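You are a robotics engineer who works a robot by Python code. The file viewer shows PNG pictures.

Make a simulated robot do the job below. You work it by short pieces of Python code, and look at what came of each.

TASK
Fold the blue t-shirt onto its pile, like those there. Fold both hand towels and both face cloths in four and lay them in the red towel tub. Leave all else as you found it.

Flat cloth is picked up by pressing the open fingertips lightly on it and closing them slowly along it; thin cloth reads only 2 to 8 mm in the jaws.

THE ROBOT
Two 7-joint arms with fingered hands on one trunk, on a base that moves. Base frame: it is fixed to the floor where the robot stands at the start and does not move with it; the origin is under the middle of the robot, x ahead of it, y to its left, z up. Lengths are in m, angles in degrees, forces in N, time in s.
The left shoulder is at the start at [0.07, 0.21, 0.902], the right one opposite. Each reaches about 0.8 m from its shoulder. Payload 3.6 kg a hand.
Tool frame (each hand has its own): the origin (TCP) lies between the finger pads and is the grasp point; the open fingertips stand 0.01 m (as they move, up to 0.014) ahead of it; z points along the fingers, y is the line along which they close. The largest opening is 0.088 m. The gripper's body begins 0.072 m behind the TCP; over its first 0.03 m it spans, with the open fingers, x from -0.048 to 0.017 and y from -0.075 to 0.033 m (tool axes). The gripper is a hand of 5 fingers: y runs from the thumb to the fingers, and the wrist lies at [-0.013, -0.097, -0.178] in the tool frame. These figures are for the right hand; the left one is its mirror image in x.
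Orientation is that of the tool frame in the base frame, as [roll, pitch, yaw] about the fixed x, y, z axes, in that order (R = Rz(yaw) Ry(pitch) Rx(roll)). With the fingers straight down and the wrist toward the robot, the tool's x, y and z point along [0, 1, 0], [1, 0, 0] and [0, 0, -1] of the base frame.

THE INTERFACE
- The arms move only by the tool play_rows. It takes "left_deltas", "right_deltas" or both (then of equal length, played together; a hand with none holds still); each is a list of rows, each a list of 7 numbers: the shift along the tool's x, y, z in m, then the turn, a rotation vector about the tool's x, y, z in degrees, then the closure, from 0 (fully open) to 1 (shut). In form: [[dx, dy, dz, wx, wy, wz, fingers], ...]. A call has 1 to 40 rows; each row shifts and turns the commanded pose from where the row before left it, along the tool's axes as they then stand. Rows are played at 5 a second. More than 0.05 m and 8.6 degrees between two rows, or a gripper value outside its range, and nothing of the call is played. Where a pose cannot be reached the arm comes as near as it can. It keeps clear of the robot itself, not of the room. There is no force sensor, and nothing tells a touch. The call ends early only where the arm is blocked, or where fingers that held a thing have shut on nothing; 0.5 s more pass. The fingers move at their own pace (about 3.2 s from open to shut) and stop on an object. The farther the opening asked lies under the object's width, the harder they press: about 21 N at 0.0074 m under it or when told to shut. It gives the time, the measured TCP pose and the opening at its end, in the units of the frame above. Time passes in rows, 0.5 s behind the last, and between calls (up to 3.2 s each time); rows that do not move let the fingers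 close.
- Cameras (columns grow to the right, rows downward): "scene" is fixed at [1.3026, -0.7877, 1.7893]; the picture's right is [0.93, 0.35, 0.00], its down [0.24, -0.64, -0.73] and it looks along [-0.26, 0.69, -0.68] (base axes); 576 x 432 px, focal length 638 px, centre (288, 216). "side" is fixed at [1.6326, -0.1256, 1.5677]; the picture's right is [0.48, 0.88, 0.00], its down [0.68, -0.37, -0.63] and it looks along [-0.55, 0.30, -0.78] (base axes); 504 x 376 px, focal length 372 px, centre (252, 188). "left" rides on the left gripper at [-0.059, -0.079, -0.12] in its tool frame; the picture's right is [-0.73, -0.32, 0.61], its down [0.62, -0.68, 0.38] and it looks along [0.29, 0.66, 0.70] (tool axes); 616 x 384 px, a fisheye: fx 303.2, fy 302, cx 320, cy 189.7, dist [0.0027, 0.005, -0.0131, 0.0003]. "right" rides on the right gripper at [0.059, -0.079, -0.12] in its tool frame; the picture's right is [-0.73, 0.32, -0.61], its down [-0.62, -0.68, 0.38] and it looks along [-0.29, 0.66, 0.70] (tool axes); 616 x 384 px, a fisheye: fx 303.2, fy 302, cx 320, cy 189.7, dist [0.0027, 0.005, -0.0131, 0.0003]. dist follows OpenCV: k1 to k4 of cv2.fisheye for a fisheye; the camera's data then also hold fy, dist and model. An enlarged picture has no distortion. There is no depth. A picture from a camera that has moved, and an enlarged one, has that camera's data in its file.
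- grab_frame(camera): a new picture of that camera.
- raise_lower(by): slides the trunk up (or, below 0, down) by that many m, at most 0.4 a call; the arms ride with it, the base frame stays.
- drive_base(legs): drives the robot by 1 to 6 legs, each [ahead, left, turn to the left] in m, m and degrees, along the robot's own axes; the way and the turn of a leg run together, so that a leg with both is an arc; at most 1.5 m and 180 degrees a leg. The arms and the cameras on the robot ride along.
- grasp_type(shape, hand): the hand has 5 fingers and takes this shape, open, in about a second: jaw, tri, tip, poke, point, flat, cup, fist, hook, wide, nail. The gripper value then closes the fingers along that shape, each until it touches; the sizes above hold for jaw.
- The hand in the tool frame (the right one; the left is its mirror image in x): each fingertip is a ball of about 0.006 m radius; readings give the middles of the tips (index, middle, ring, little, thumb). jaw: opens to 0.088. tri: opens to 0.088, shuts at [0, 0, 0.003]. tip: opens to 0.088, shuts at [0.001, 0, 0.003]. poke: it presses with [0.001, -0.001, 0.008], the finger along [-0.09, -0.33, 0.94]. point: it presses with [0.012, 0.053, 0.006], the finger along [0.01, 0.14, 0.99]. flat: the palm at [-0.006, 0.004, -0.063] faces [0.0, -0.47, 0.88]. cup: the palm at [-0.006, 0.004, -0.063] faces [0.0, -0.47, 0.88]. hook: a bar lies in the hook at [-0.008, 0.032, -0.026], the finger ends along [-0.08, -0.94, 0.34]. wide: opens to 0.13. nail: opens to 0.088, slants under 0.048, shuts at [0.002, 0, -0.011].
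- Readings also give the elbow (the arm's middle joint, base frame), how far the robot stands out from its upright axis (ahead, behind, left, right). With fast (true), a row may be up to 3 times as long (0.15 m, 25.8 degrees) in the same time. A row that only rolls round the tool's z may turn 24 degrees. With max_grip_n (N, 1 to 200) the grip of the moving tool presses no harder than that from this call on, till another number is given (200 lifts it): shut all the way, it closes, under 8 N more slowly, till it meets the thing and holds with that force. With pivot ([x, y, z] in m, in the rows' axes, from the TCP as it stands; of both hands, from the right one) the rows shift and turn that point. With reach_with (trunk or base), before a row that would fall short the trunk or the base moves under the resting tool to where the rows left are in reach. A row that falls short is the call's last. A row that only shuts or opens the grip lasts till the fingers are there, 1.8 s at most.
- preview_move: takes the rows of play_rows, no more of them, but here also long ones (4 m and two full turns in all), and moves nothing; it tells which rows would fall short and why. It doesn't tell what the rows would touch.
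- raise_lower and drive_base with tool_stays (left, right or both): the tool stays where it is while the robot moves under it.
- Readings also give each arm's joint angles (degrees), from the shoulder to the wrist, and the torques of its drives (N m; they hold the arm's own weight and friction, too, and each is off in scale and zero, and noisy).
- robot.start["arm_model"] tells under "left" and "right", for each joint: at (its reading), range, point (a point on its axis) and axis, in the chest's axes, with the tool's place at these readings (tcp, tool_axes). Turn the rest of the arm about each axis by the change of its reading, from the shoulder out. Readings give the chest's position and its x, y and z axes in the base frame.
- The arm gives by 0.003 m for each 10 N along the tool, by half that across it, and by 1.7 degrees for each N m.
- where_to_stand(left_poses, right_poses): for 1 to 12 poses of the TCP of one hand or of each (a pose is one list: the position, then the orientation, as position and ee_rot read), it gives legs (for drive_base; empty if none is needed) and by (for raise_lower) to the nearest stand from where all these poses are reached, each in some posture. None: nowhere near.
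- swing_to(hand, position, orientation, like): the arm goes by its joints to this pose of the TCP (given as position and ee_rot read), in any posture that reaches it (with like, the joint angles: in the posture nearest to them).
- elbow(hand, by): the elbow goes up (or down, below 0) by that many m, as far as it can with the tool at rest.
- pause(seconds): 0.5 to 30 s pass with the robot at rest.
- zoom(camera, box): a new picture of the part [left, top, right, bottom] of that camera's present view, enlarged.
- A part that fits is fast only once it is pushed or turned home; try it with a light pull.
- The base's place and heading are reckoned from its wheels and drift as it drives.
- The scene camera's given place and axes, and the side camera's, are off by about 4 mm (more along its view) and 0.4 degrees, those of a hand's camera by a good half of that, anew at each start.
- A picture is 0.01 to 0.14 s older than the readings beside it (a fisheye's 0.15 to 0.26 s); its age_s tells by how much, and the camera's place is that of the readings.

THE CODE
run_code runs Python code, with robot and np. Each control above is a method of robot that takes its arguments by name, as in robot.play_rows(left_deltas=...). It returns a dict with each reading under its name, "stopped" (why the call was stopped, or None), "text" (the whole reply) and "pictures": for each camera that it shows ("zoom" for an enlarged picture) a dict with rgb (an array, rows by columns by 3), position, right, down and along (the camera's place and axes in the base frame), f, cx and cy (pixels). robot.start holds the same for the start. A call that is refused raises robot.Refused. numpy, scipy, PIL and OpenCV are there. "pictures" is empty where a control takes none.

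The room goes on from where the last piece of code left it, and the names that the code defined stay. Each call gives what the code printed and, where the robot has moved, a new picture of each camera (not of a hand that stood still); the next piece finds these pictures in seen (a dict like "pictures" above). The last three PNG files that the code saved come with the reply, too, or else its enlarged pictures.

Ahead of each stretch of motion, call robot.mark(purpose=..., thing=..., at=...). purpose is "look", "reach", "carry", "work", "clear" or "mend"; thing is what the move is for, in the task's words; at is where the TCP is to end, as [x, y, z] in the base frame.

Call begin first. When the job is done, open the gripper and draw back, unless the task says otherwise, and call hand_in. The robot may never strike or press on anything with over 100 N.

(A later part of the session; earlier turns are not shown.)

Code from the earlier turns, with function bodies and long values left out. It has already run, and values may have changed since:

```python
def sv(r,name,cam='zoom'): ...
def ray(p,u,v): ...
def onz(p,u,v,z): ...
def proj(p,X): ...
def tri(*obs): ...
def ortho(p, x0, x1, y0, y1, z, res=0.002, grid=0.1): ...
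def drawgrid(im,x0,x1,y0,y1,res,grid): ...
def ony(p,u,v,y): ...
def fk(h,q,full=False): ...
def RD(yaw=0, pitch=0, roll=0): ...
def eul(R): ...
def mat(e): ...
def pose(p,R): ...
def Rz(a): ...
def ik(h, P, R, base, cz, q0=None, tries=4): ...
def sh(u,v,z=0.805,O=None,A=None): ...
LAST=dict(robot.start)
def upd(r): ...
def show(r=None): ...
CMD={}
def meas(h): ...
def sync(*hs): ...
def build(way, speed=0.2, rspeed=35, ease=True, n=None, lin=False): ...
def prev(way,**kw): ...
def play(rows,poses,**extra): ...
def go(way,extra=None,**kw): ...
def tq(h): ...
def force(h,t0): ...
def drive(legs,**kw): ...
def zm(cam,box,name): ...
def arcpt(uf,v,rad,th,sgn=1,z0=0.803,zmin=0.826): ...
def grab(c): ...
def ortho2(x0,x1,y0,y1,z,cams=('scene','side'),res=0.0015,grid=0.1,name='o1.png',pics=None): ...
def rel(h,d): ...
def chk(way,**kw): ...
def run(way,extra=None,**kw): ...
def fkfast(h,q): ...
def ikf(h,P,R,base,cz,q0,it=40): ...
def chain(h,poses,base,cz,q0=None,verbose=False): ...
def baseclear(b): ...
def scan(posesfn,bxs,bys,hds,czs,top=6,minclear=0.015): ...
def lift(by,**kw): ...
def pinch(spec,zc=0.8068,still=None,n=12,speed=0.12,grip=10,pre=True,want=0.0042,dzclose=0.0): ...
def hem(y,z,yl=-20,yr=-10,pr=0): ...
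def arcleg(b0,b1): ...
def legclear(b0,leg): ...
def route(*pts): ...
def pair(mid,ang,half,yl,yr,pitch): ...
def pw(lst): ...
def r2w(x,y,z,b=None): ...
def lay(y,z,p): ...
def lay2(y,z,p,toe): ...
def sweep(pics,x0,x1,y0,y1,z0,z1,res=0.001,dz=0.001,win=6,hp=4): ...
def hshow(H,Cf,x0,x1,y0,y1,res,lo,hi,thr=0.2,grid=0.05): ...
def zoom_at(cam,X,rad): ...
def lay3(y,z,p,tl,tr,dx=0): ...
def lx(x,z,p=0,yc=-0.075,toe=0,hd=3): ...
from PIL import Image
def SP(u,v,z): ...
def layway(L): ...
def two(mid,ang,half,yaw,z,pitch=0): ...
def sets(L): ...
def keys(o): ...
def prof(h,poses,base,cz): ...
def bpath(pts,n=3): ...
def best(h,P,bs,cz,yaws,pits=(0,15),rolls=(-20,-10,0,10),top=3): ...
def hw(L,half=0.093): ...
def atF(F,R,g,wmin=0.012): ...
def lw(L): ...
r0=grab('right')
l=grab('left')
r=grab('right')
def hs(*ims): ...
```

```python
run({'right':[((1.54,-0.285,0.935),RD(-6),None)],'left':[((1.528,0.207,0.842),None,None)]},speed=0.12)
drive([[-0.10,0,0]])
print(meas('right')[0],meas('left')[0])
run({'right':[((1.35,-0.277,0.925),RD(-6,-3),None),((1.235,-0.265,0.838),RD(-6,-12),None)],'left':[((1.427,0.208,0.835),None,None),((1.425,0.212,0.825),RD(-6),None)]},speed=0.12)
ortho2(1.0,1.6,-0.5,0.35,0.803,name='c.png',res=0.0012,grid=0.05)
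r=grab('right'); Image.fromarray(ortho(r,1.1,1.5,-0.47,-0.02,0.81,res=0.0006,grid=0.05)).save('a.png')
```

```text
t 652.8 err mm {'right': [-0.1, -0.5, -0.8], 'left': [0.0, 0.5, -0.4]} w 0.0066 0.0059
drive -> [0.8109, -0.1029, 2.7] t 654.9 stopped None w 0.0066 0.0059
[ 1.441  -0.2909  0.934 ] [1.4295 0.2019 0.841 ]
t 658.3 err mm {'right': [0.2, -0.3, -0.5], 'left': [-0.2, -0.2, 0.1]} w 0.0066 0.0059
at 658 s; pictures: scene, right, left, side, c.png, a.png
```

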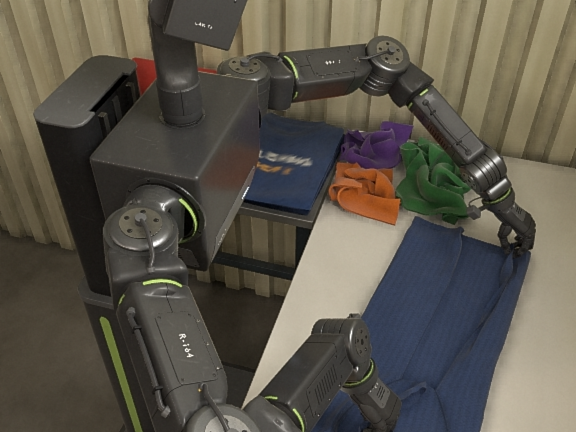

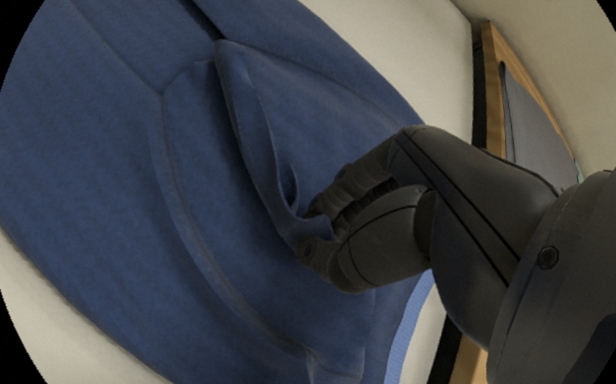

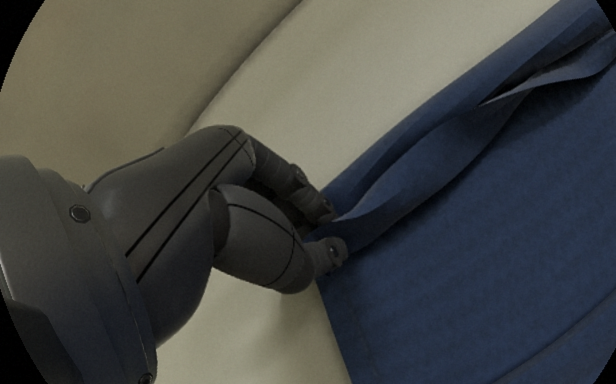

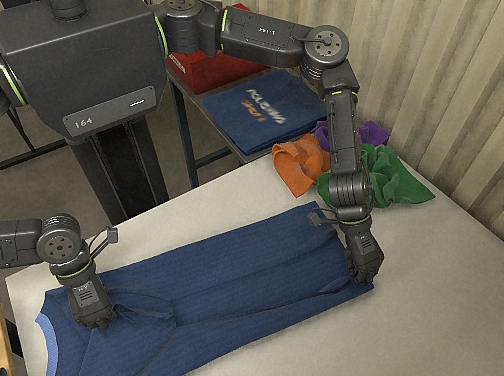

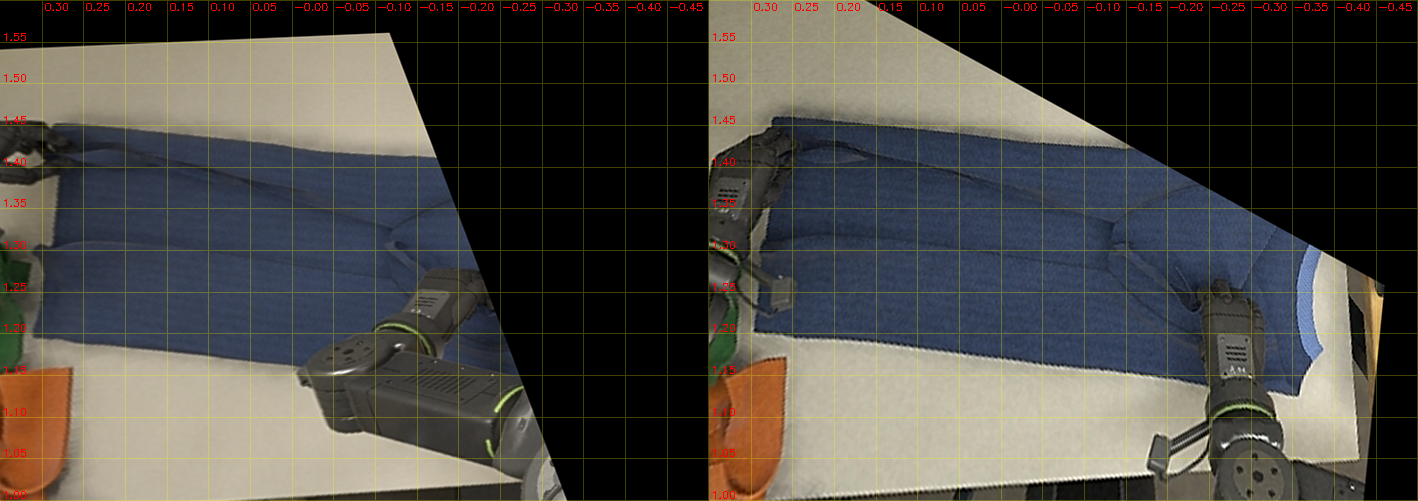

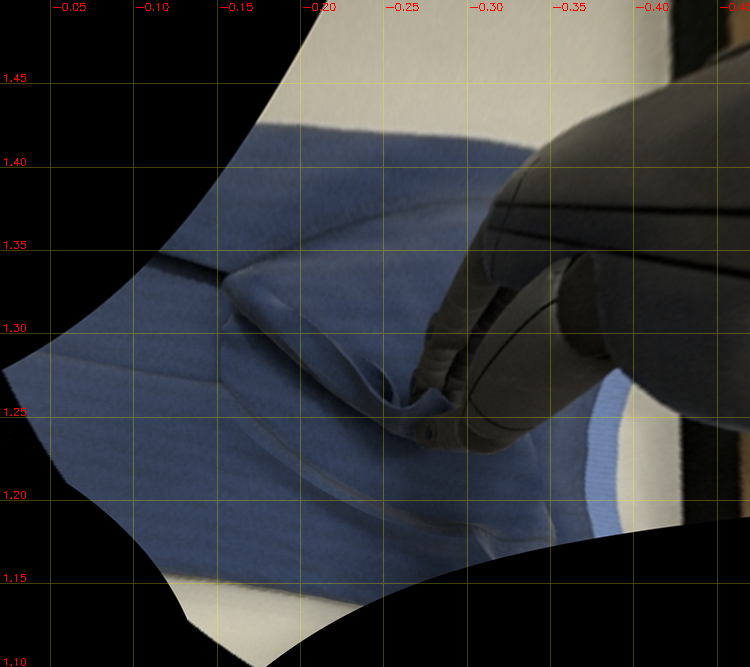

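```python
run({'right':[((1.213,-0.262,0.828),RD(-6,-13),None)]},speed=0.06)
robot.mark(purpose='clear',thing='blue t-shirt',at=[1.25,-0.15,0.95])
run({'right':[((1.2,-0.261,0.827),RD(-6,-15),0.65)],'left':[((1.409,0.213,0.823),None,0.6)]},n=6,ease=False)
run({'right':[((1.178,-0.257,0.827),RD(-6,-18),None),((1.175,-0.255,0.865),None,None),((1.27,-0.17,0.93),RD(25,-5),0.45)],
     'left':[((1.372,0.215,0.821),None,None),((1.36,0.216,0.86),None,None),((1.26,0.225,0.92),RD(50,0),0.47)]},speed=0.14)
ortho2(1.0,1.6,-0.5,0.35,0.803,name='c.png',res=0.0012,grid=0.05)
```

```text
t 659.6 err mm {'right': [0.6, 0.2, 0.2]} w 0.0066 0.0059
t 661.6 err mm {'right': [0.5, 0.1, 0.1], 'left': [-0.5, -0.3, 0.3]} w 0.0355 0.03
t 664.9 err mm {'right': [-0.2, 0.4, 0.0], 'left': [-0.3, 0.3, 0.5]} w 0.0456 0.0476
at 665 s; pictures: scene, right, left, side, c.png
```

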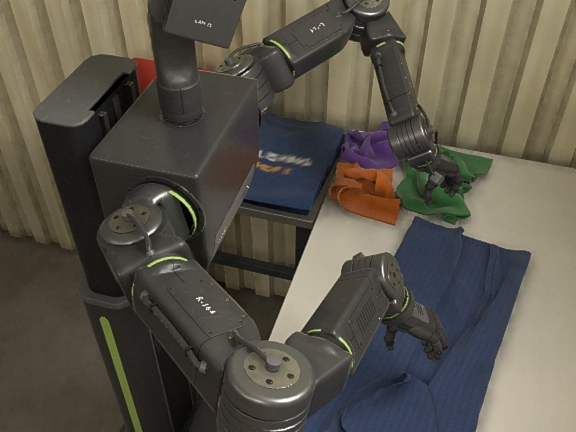

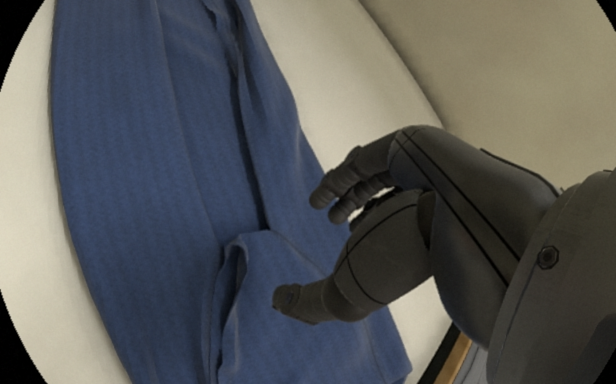

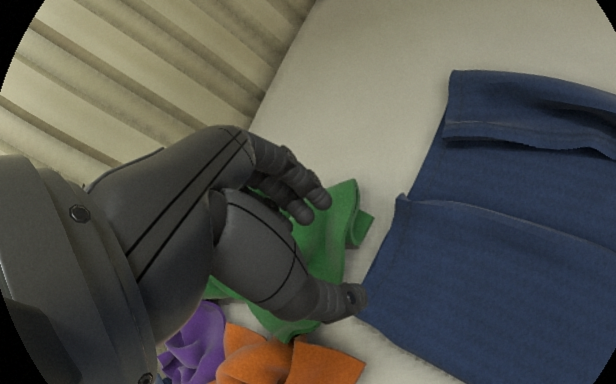

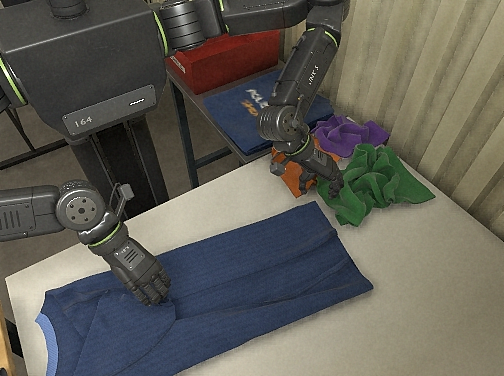

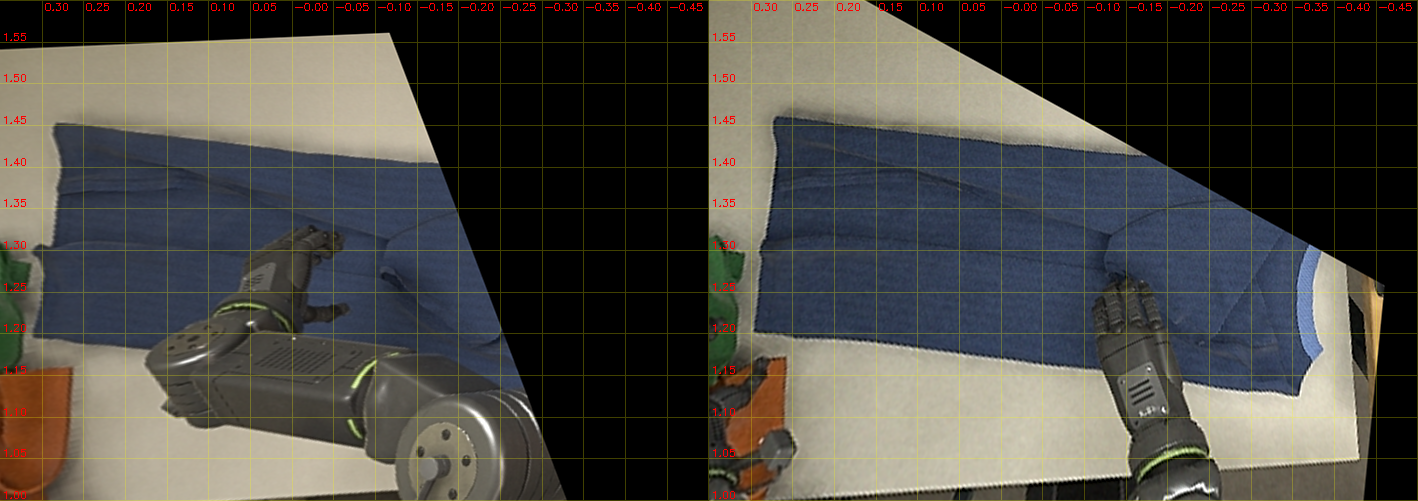

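```python
l=grab('left')
print([np.round(onz(l,u,v,0.806),3) for u,v in [(361,315),(400,195),(445,130),(452,71)]])
robot.mark(purpose='reach',thing='blue t-shirt, hem',at=[1.43,0.23,0.81])
drive(route([0.862,-0.13,43]),tool_stays='left')
print(meas('right')[0],meas('left')[0])
run({'right':[((1.38,0.17,0.9),RD(62),0.42),((1.43,0.232,0.865),RD(68),0.42)],'left':[((1.25,0.238,0.89),RD(62),None),((1.24,0.252,0.865),RD(72),0.47)]},speed=0.15)
l=grab('left'); r=grab('right')
Image.fromarray(hs(ortho(l,1.15,1.5,0.13,0.37,0.808,res=0.0004,grid=0.05),ortho(r,1.15,1.5,0.13,0.37,0.808,res=0.0004,grid=0.05))).save('a.png')
```

```text
[array([1.216, 0.259, 0.806]), array([1.331, 0.261, 0.806]), array([1.402, 0.233, 0.806]), array([1.478, 0.239, 0.806])]
leg [ 0.037 -0.046 40.3  ] clear 0.025
drive -> [0.8658, -0.1271, 43.7] t 671.1 stopped None w 0.0456 0.0476
[1.2541 0.1184 0.9297] [1.2548 0.2312 0.9201]
t 673.0 err mm {'right': [-63.7, -70.9, 41.5], 'left': [10.0, -11.4, 26.7]} w 0.0456 0.0511
STOPPED stopped in row 8 (right hand): the arm was blocked; the commanded pose is now the measured one
Traceback (most recent call last):
  File "code198", line 6, in <module>
    run({'right':[((1.38,0.17,0.9),RD(62),0.42),((1.43,0.232,0.865),RD(68),0.42)],'left':[((1.25,0.238,0.89),RD(62),None),((1.24,0.252,0.865),RD(72),0.47)]},speed=0.15)
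    ~~~^^^^^^^^^^^^^^^^^^^^^^^^^^^^^^^^^^^^^^^^^^^^^^^^^^^^^^^^^^^^^^^^^^^^^^^^^^^^^^^^^^^^^^^^^^^^^^^^^^^^^^^^^^^^^^^^^^^^^^^^^^^^^^^^^^^^^^^^^^^^^^^^^^^^^^^^^^^^^^^^^
  File "code29", line 16, in run
    return play(rows,poses,**(extra or {}))
  File "code14", line 54, in play
    print('STOPPED',r['stopped']); sync(*rows.keys()); raise RuntimeError(r['stopped'])
                                                       ^^^^^^^^^^^^^^^^^^^^^^^^^^^^^^^^
RuntimeError: stopped in row 8 (right hand): the arm was blocked; the commanded pose is now the measured one
at 673 s; pictures: scene, right, left, side
```

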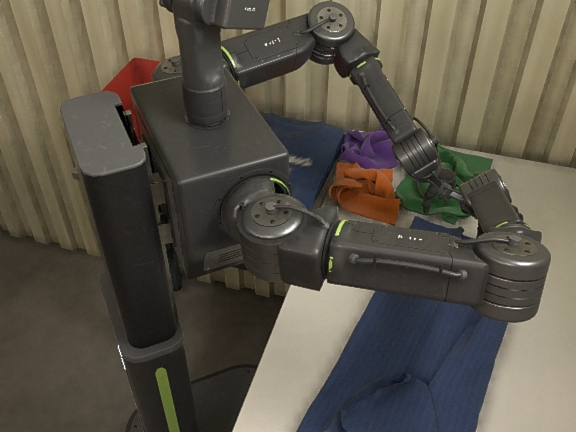

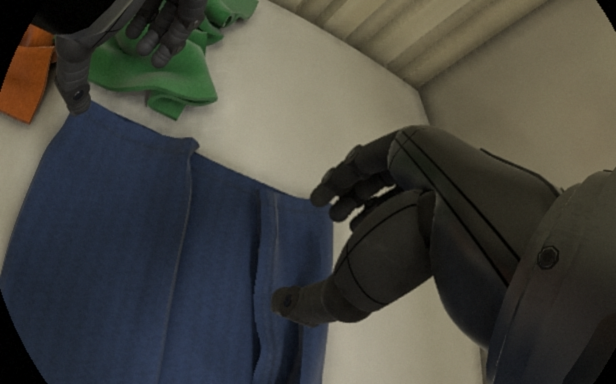

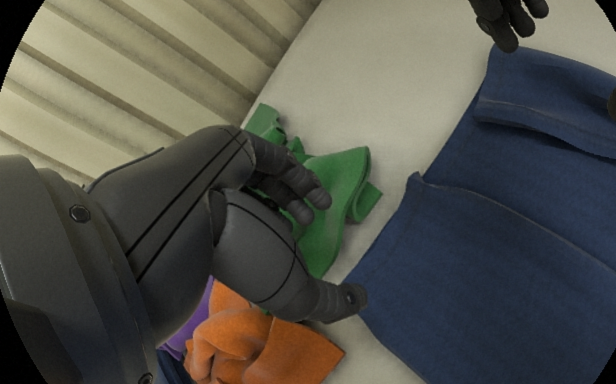

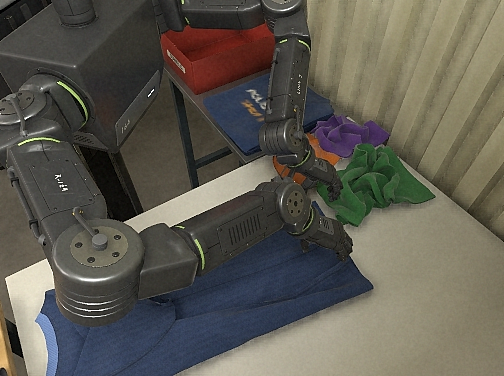

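```python
def campos(h):
    P,R=meas(h); return P+R@np.array([0.059 if h=='right' else -0.059,-0.079,-0.12])
print(campos('left'),campos('right'),LAST['left_joint torques'],LAST['right_joint torques'])
zm('scene',[400,140,530,240],'a.png'); zm('side',[250,130,360,250],'b.png')
```

```text
[1.2665 0.1443 1.0124] [1.2776 0.1166 1.026 ] [13.18, 0.47, 4.68, -0.96, -0.39, -0.08, -0.07] [20.73, -0.76, 4.38, -0.84, -0.23, -0.03, 0.09]
at 673 s; pictures: a.png, b.png
```

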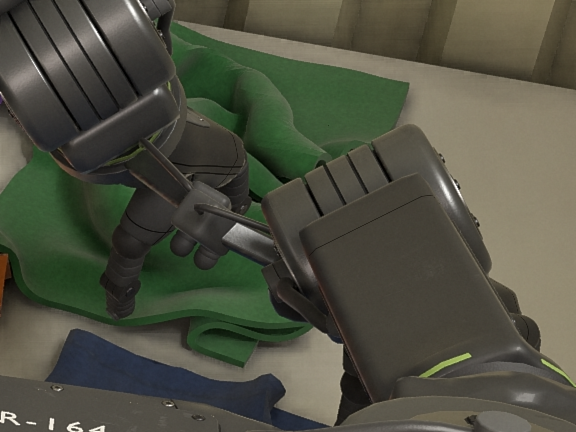

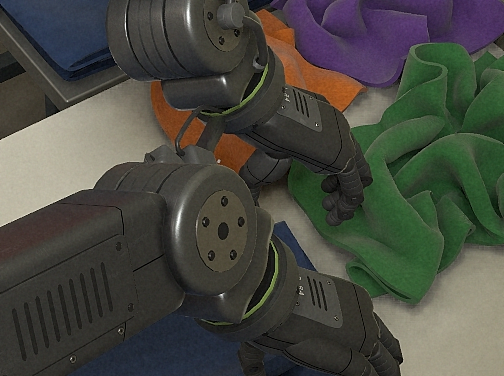

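```python
def hpts(h,P,R):
    s=1 if h=='right' else -1
    L=[((0.059,-0.079,-0.12),0.024),((0.03,-0.085,-0.135),0.012),((0,0,-0.01),0.02),((-0.015,0,-0.05),0.04),((-0.015,-0.04,-0.1),0.04),((-0.013,-0.097,-0.178),0.055)]
    return np.array([P+R@(np.array(p)*[s,1,1]) for p,r_ in L]),np.array([r_ for p,r_ in L])
def gap(PL,PR):
    a,ra_=hpts('left',*PL); b,rb_=hpts('right',*PR)
    return (np.linalg.norm(a[:,None]-b[None],axis=2)-ra_[:,None]-rb_[None]).min()
def pathgap(poses):
    N=len(next(iter(poses.values())))
    return [round(float(gap(*[(poses[h][i][:2] if h in poses else CMD[h]) for h in ('left','right')])),3) for i in range(N)]
def run(way,extra=None,mingap=0.012,**kw):
    ok,rows,poses=chk(way,**kw)
    if not ok: raise RuntimeError('not in reach')
    g=pathgap(poses)
    if min(g)<mingap: print(g); raise RuntimeError('hands too near')
    return play(rows,poses,**(extra or {}))
print(gap(CMD['left'],CMD['right']))
robot.mark(purpose='mend',thing='wrist cameras apart',at=[1.43,0.232,0.865])
W={'right':[(CMD['right'][0]+[0.014,-0.028,0.008],None,None),((1.435,0.16,0.895),RD(66),0.42),((1.43,0.232,0.865),RD(68),0.42)],'left':[(CMD['left'][0]+[-0.004,0.008,-0.004],None,None),((1.24,0.252,0.875),RD(70),None),((1.24,0.252,0.865),RD(72),0.47)]}
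print(pathgap(build(W,speed=0.1)[1]))
run(W,speed=0.1,mingap=-0.02)
l=grab('left'); r=grab('right')
Image.fromarray(hs(ortho(l,1.15,1.5,0.13,0.37,0.808,res=0.0004,grid=0.05),ortho(r,1.15,1.5,0.13,0.37,0.808,res=0.0004,grid=0.05))).save('a.png')
```

```text
-0.015203608597914663
[-0.004, 0.017, 0.03, 0.038, 0.046, 0.047, 0.04, 0.034, 0.03, 0.029, 0.029]
t 675.8 err mm {'right': [0.4, -0.3, -1.0], 'left': [-0.3, 0.5, -0.1]} w 0.0456 0.0511
at 676 s; pictures: scene, right, left, side, a.png
```

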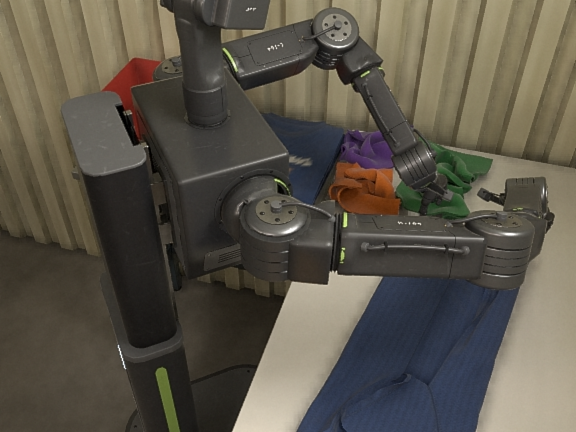

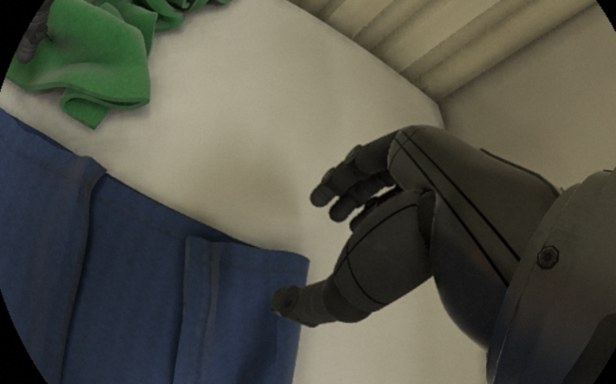

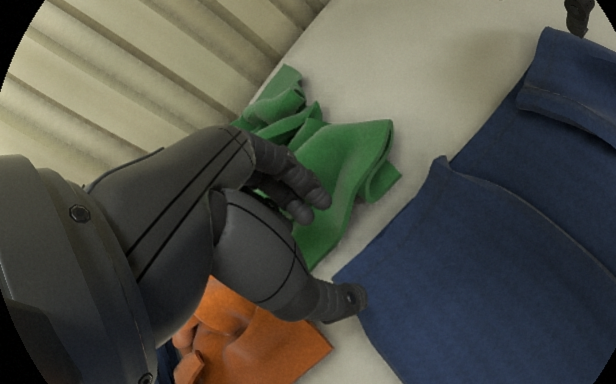

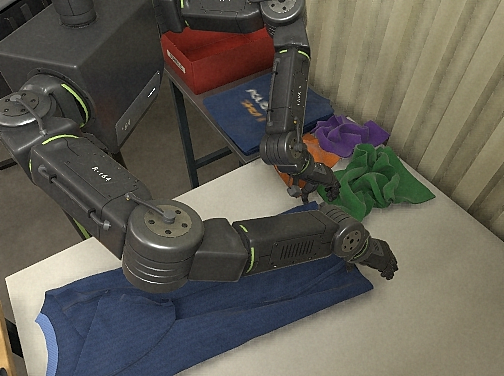

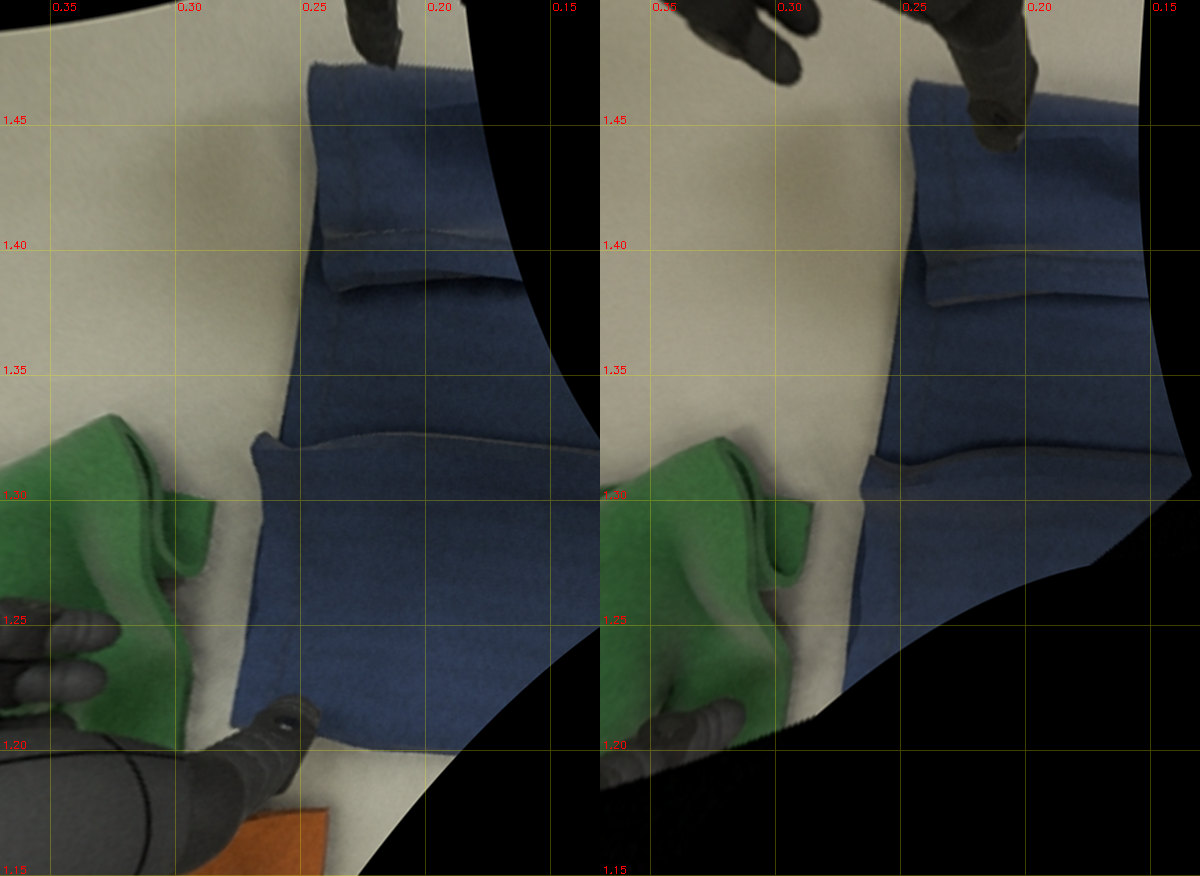

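```python
robot.mark(purpose='reach',thing='blue t-shirt, hem',at=[1.44,0.235,0.81])
pinch({'left':((1.246,0.2545),RD(77,-4)),'right':((1.44,0.235),RD(68,-4))},zc=0.807,still={'right':-1,'left':-1},grip=13,pre=False,want=0.0045)
zm('right',[200,150,380,330],'a.png'); zm('left',[250,150,430,330],'b.png')
```

```text
t 677.1 err mm {'left': [-0.2, 0.7, 0.3], 'right': [0.2, -0.7, -1.5]} w 0.0456 0.0511
t 678.3 err mm {'left': [-0.2, 0.2, 4.5], 'right': [0.8, -0.1, 4.7]} w 0.046 0.0511
press {'left': array([-0.4,  1.2,  8.7]), 'right': array([-0.2, -4. , 16.8])}
t 681.3 err mm {'left': [-0.3, 2.0, 3.6], 'right': [0.0, 0.7, 3.4]} w 0.0129 0.0109
closed {'left': array([0.3, 2.3, 6.1]), 'right': array([-0. , -0.2, 10.9])}
left [1.2414, 0.2377, 0.8106] [[-0.0046, 0.013, 0.0032], [0.0103, 0.0117, 0.0026], [0.0231, 0.0081, 0.0004], [0.0355, 0.0094, -0.0096], [-0.0018, -0.0033, -0.0006]]
right [1.432, 0.2158, 0.8104] [[0.0052, 0.0112, 0.0022], [-0.0085, 0.0108, 0.003], [-0.0234, 0.0066, 0.0002], [-0.0364, 0.0081, -0.0099], [0.0009, -0.0029, -0.0016]]
at 681 s; pictures: scene, right, left, side, a.png, b.png
```

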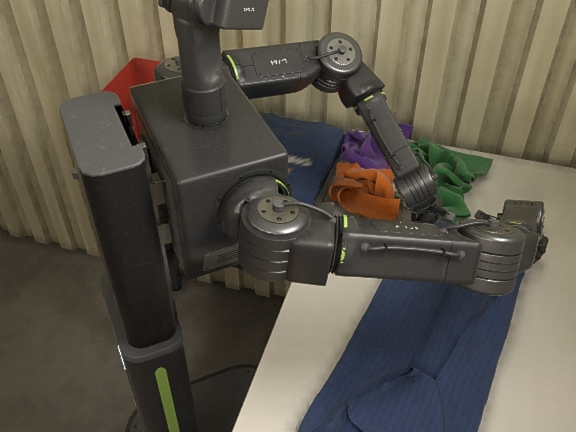

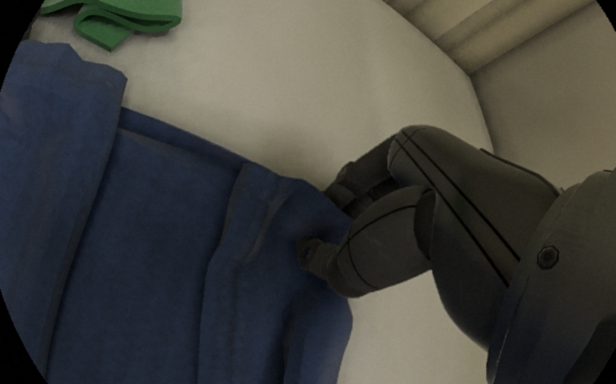

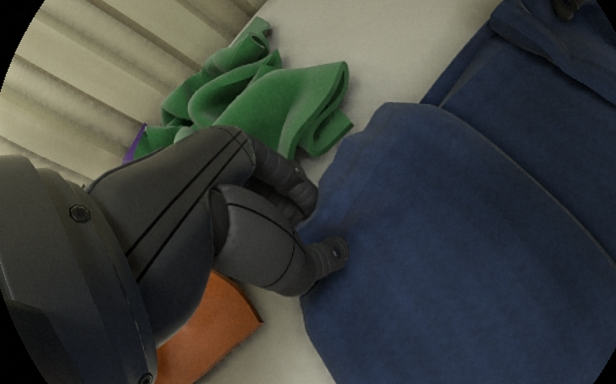

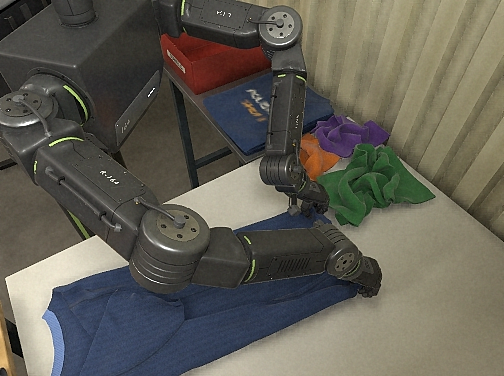

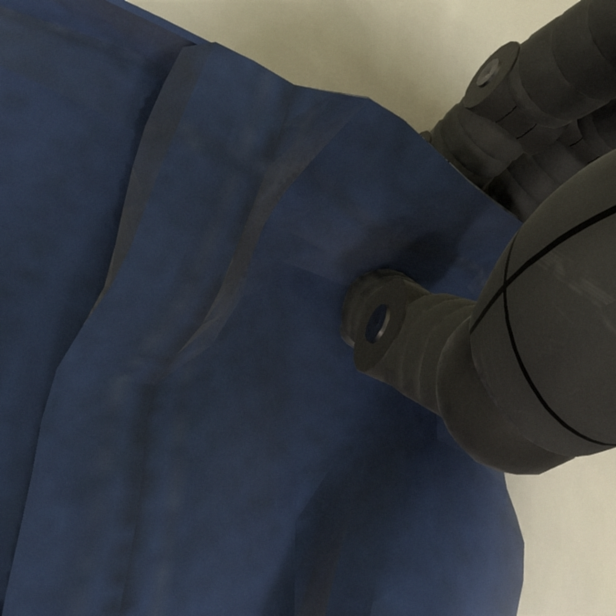

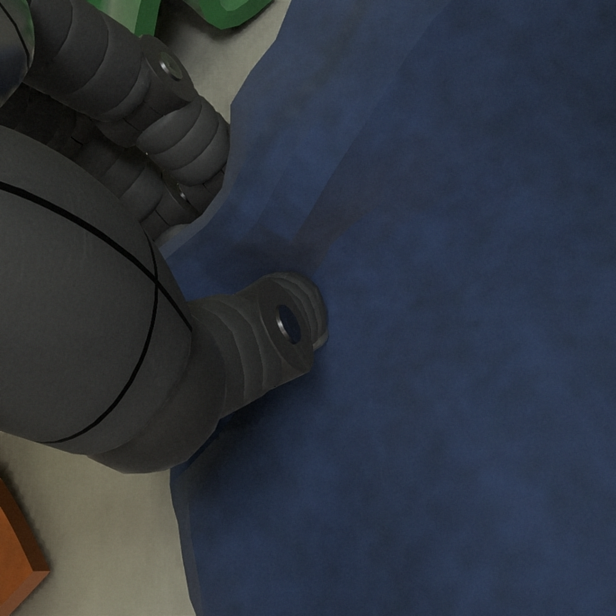

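```python
HALF=0.096
robot.mark(purpose='work',thing='blue t-shirt, half fold',at=[1.39,0.02,1.06])
run(hw([((1.338,0.234),83.5,0.845,None,None),((1.341,0.266),83.5,0.868,None,None),((1.344,0.30),83.5,0.872,RD(73,0),RD(66,0))],half=HALF),speed=0.1)
ortho2(1.0,1.6,-0.5,0.4,0.803,name='c.png',res=0.0012,grid=0.05)
zm('right',[100,110,380,330],'a.png'); zm('left',[250,80,530,330],'b.png')
```

```text
t 683.7 err mm {'left': [-0.3, 1.0, 0.9], 'right': [0.6, -0.1, -0.7]} w 0.007 0.0078
at 684 s; pictures: scene, right, left, side, c.png, a.png, b.png
```

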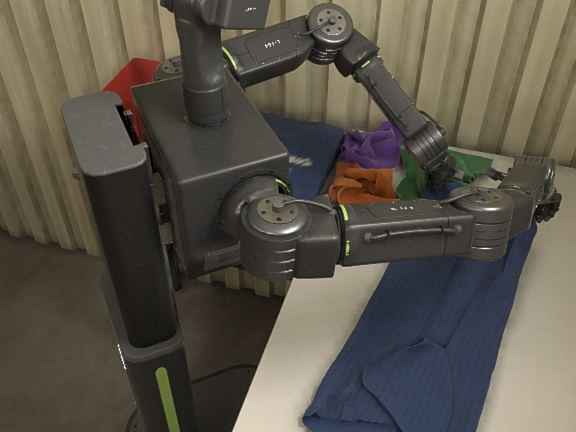

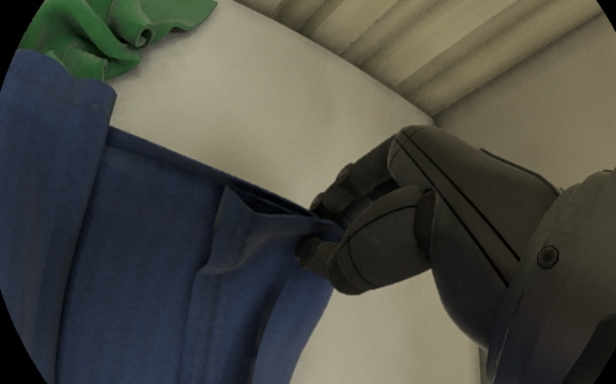

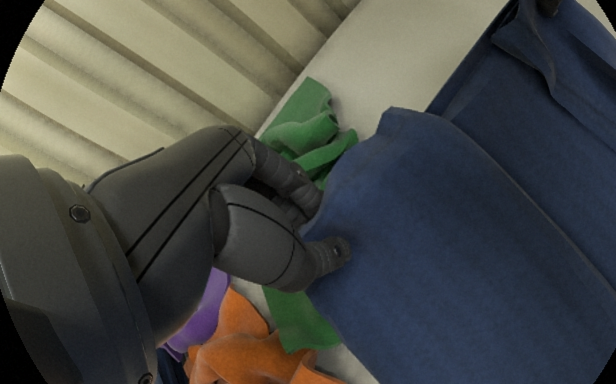

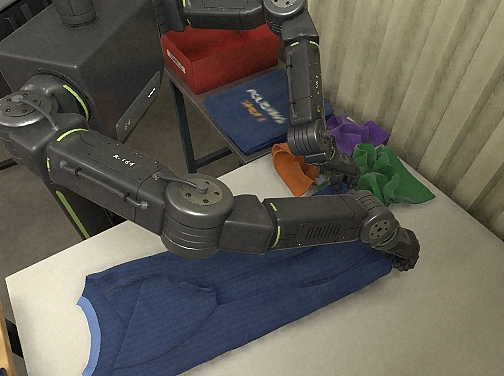

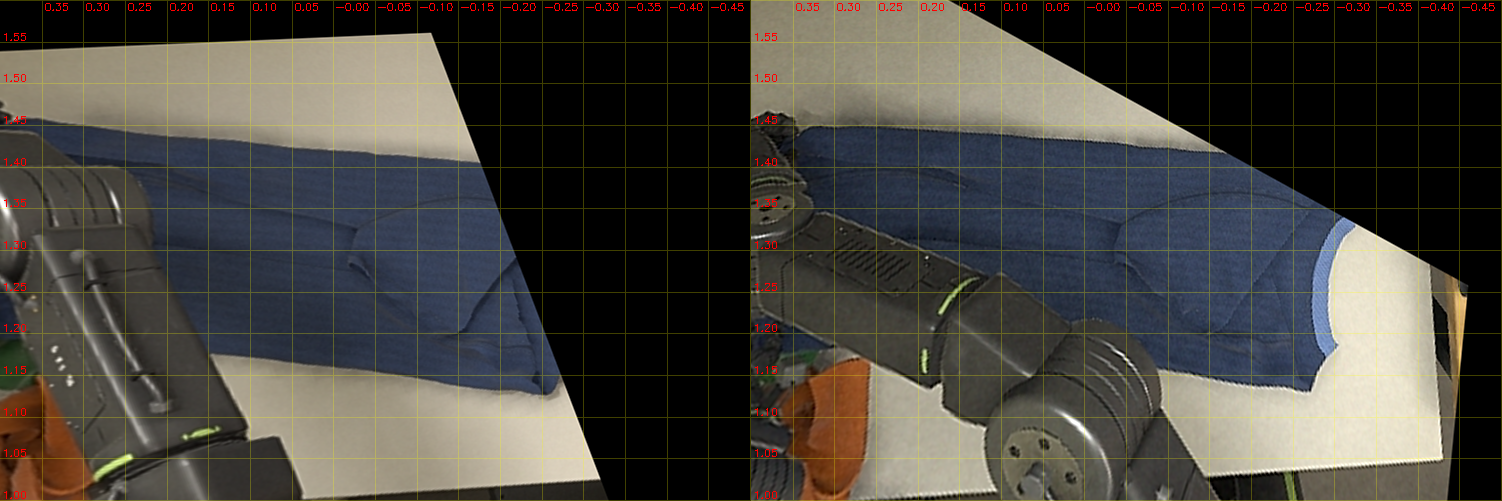

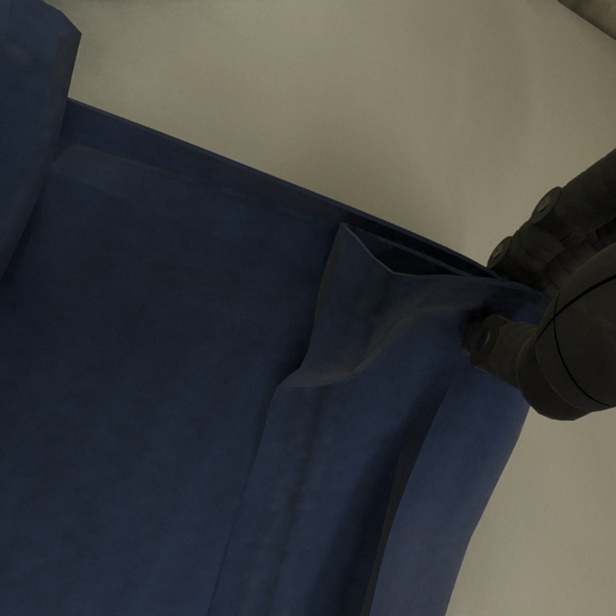

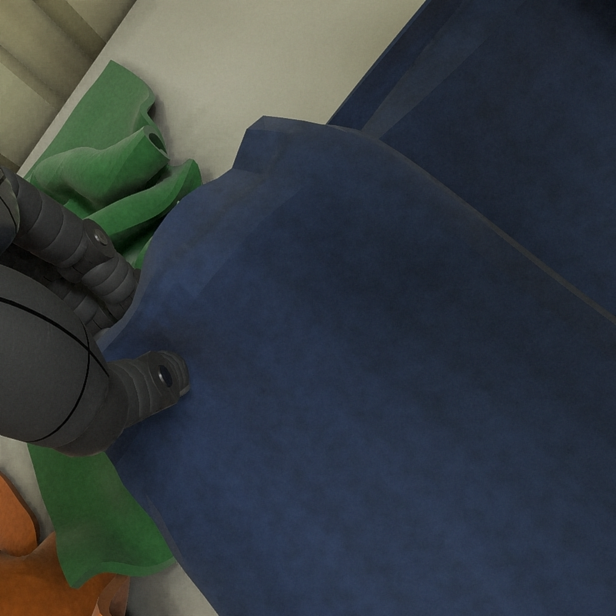

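```python
def basechk(pts,cz=1.172):
    bs=bpath([LAST['robot x, y, heading']]+list(pts),3); ok=True
    for h in ['left','right']:
        q=np.array(LAST[h+'_joint angles']); m=[]
        for b in bs:
            e,q,mg,el=ikf(h,*CMD[h],b,cz,q); m.append(round(mg))
        print(h,m); ok&=min(m)>2
    return ok
run(hw([((1.332,0.205),83.5,0.94,RD(68,0),RD(63,3)),((1.318,0.09),83.5,1.025,RD(60,0,-5),RD(58,9,-3)),((1.308,0.015),83,1.065,RD(55,0,-10),RD(55,14,-6))],half=HALF),speed=0.12)
pts=[[0.775,-0.175,35],[0.695,-0.31,33]]
if basechk(pts): drive(route(*pts),tool_stays='both')
print(meas('right')[0],meas('left')[0])
```

```text
t 688.3 err mm {'left': [-0.8, 0.8, 0.3], 'right': [-0.6, 0.6, 1.2]} w 0.0043 0.0078
left [15, 16, 18, 19, 19, 19, 19]
right [10, 20, 30, 33, 29, 21, 6]
leg [-0.101  0.021 -8.7  ] clear 0.033
leg [-0.142 -0.067 -2.   ] clear 0.02
drive -> [0.6952, -0.3093, 32.7] t 694.7 stopped None w 0.0043 0.0078
[1.4045 0.001  1.0658] [1.2136 0.0261 1.065 ]
at 695 s; pictures: scene, right, left, side
```

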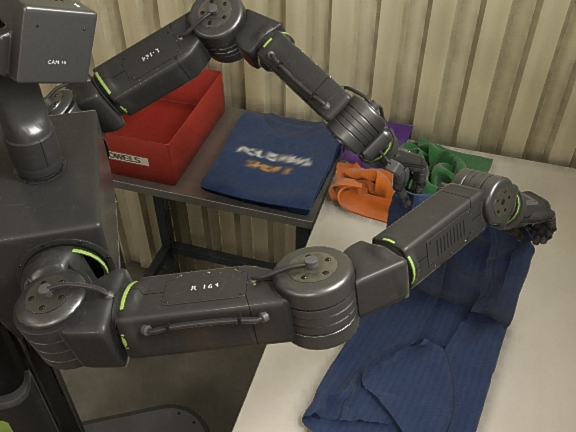

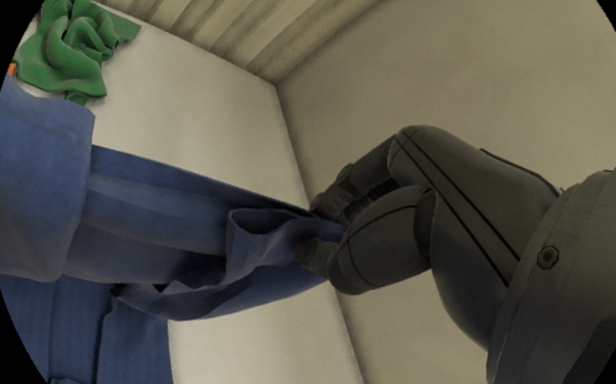

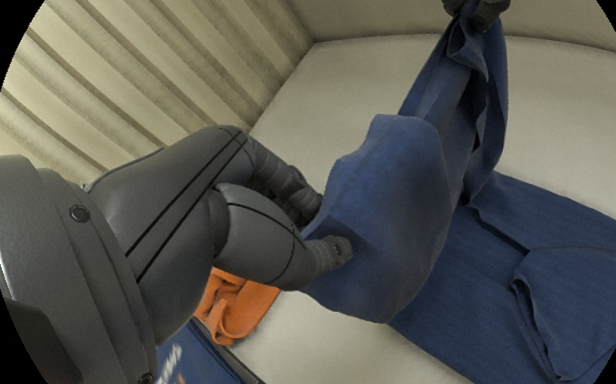

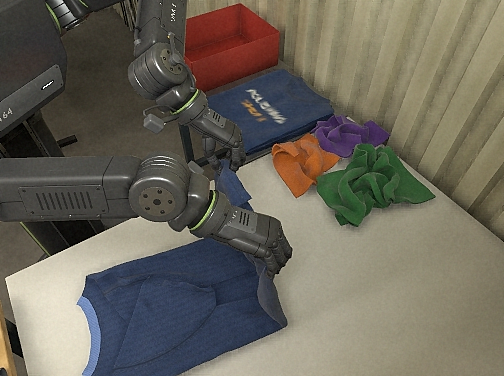

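```python
run(hw([((1.291,-0.14),83,0.975,RD(55,0,-10),RD(55,12,-6))],half=HALF),speed=0.12)
pts=[[0.675,-0.48,39],[0.785,-0.665,54]]
assert basechk(pts)
drive(route(*pts),tool_stays='both')
run(hw([((1.282,-0.215),83,0.905,RD(64,0,-4),RD(62,4,-2)),((1.276,-0.262),83,0.85,RD(72,0,0),RD(68,0,0))],half=HALF),speed=0.1)
l=grab('left'); r=grab('right')
ortho2(1.0,1.5,-0.45,0.15,0.806,name='c.png',res=0.0008,grid=0.05)
Image.fromarray(hs(ortho(l,1.1,1.46,-0.4,-0.18,0.805,res=0.0004,grid=0.02),ortho(r,1.1,1.46,-0.4,-0.18,0.805,res=0.0004,grid=0.02))).save('a.png')
```

```text
t 697.4 err mm {'left': [0.4, -0.6, 0.1], 'right': [0.0, -0.9, -0.2]} w 0.0043 0.0078
left [14, 17, 19, 21, 24, 27, 30]
right [22, 23, 21, 14, 27, 34, 28]
leg [-0.117 -0.127  6.3  ] clear 0.021
leg [-0.059 -0.208 15.   ] clear 0.059
drive -> [0.7824, -0.6602, 54.1] t 706.2 stopped None w 0.0043 0.0078
t 708.8 err mm {'left': [0.7, -0.7, -0.4], 'right': [0.1, -0.4, -0.2]} w 0.0043 0.0062
at 709 s; pictures: scene, right, left, side, c.png, a.png
```

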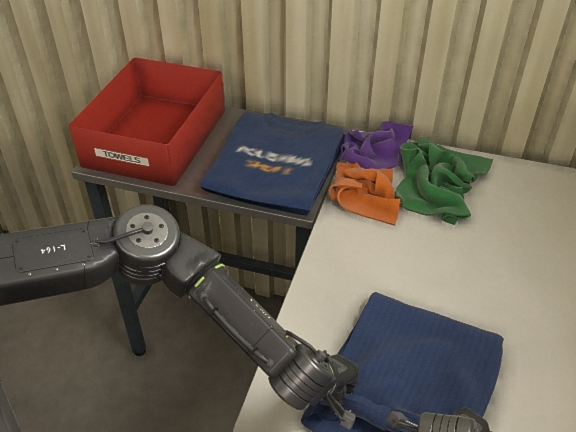

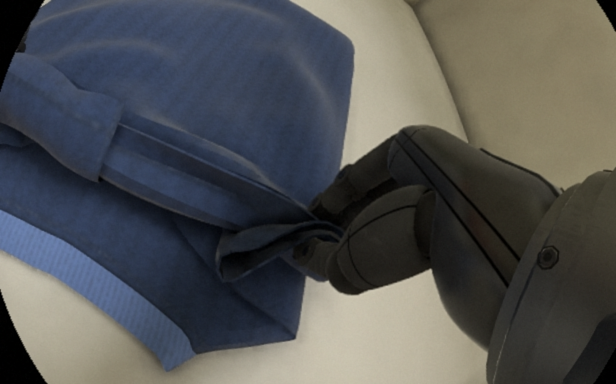

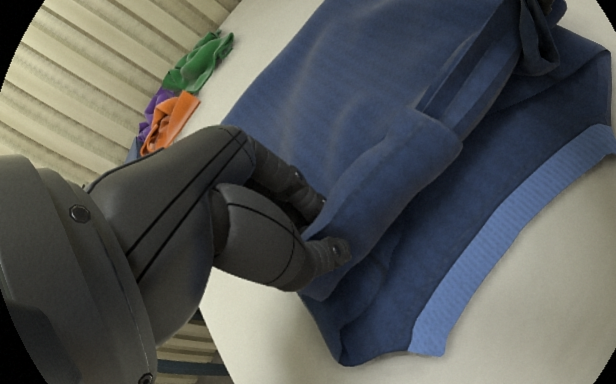

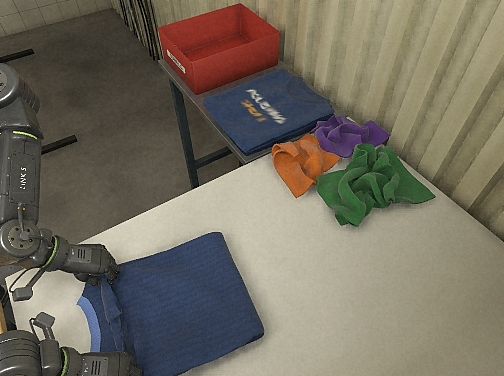

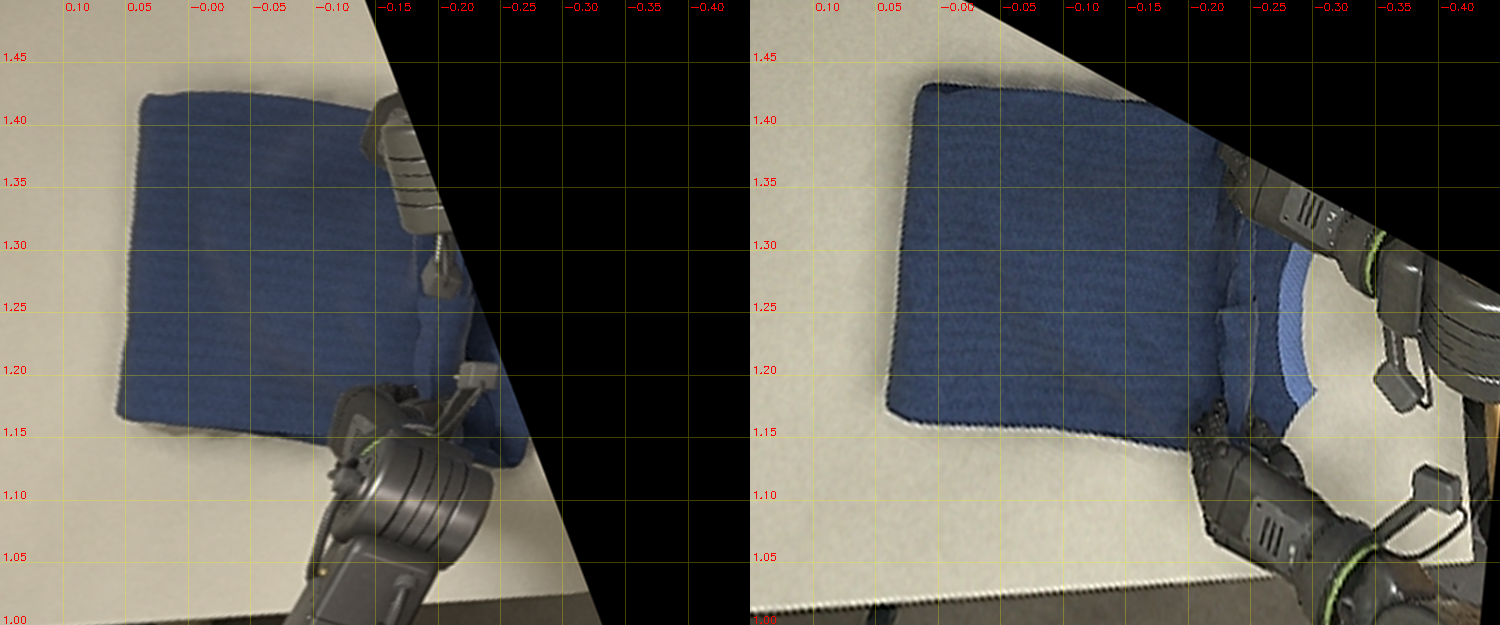

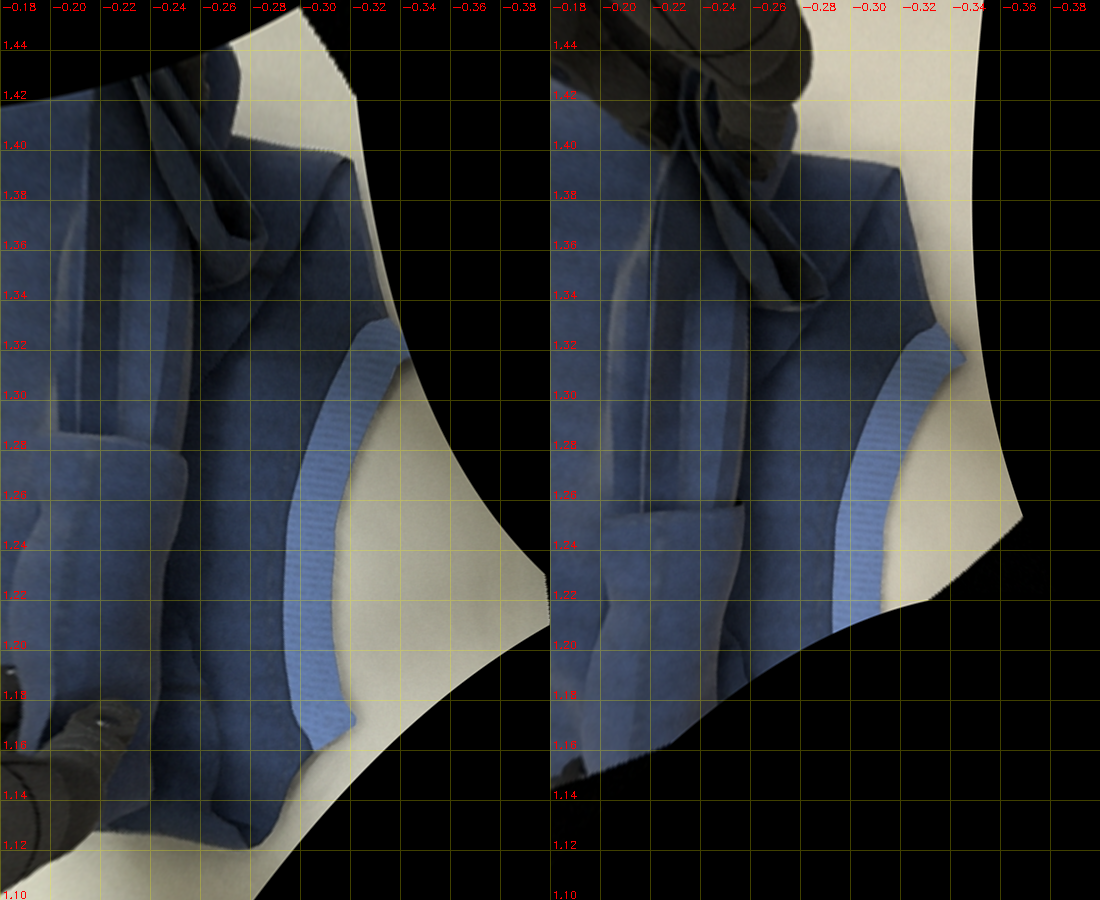

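```python
show()
```

```text
left [1.1814, -0.251, 0.8496] [180.0, -0.2, 162.0] w 0.0043 q [84.2, -4.5, -109.7, 70.0, 52.7, -76.1, 104.9] elb [0.871, -0.269, 1.129]
right [1.3714, -0.2741, 0.8498] [179.9, -0.2, 157.9] w 0.0062 q [87.1, 40.6, -112.7, 71.0, -102.0, 31.1, -151.7] elb [1.285, -0.634, 1.145]
base [0.7824, -0.6601, 54.1] chest [0.7855, -0.6607, 1.1691] t 708.8 stopped None
at 709 s; pictures: none, as the robot has not moved
```

```python
pl=grab('left'); pr=grab('right')
Image.fromarray(np.hstack([pl['rgb'],pr['rgb']])).save('h.png')
ortho2(1.0,1.55,-0.45,0.15,0.81,res=0.001,grid=0.05)
a=ortho(pl,1.05,1.5,-0.45,-0.1,0.805,res=0.0007,grid=0.05); b=ortho(pr,1.05,1.5,-0.45,-0.1,0.805,res=0.0007,grid=0.05)
Image.fromarray(np.hstack([a,b])).save('o2.png')
```

```text
at 709 s; pictures: h.png, o1.png, o2.png
```

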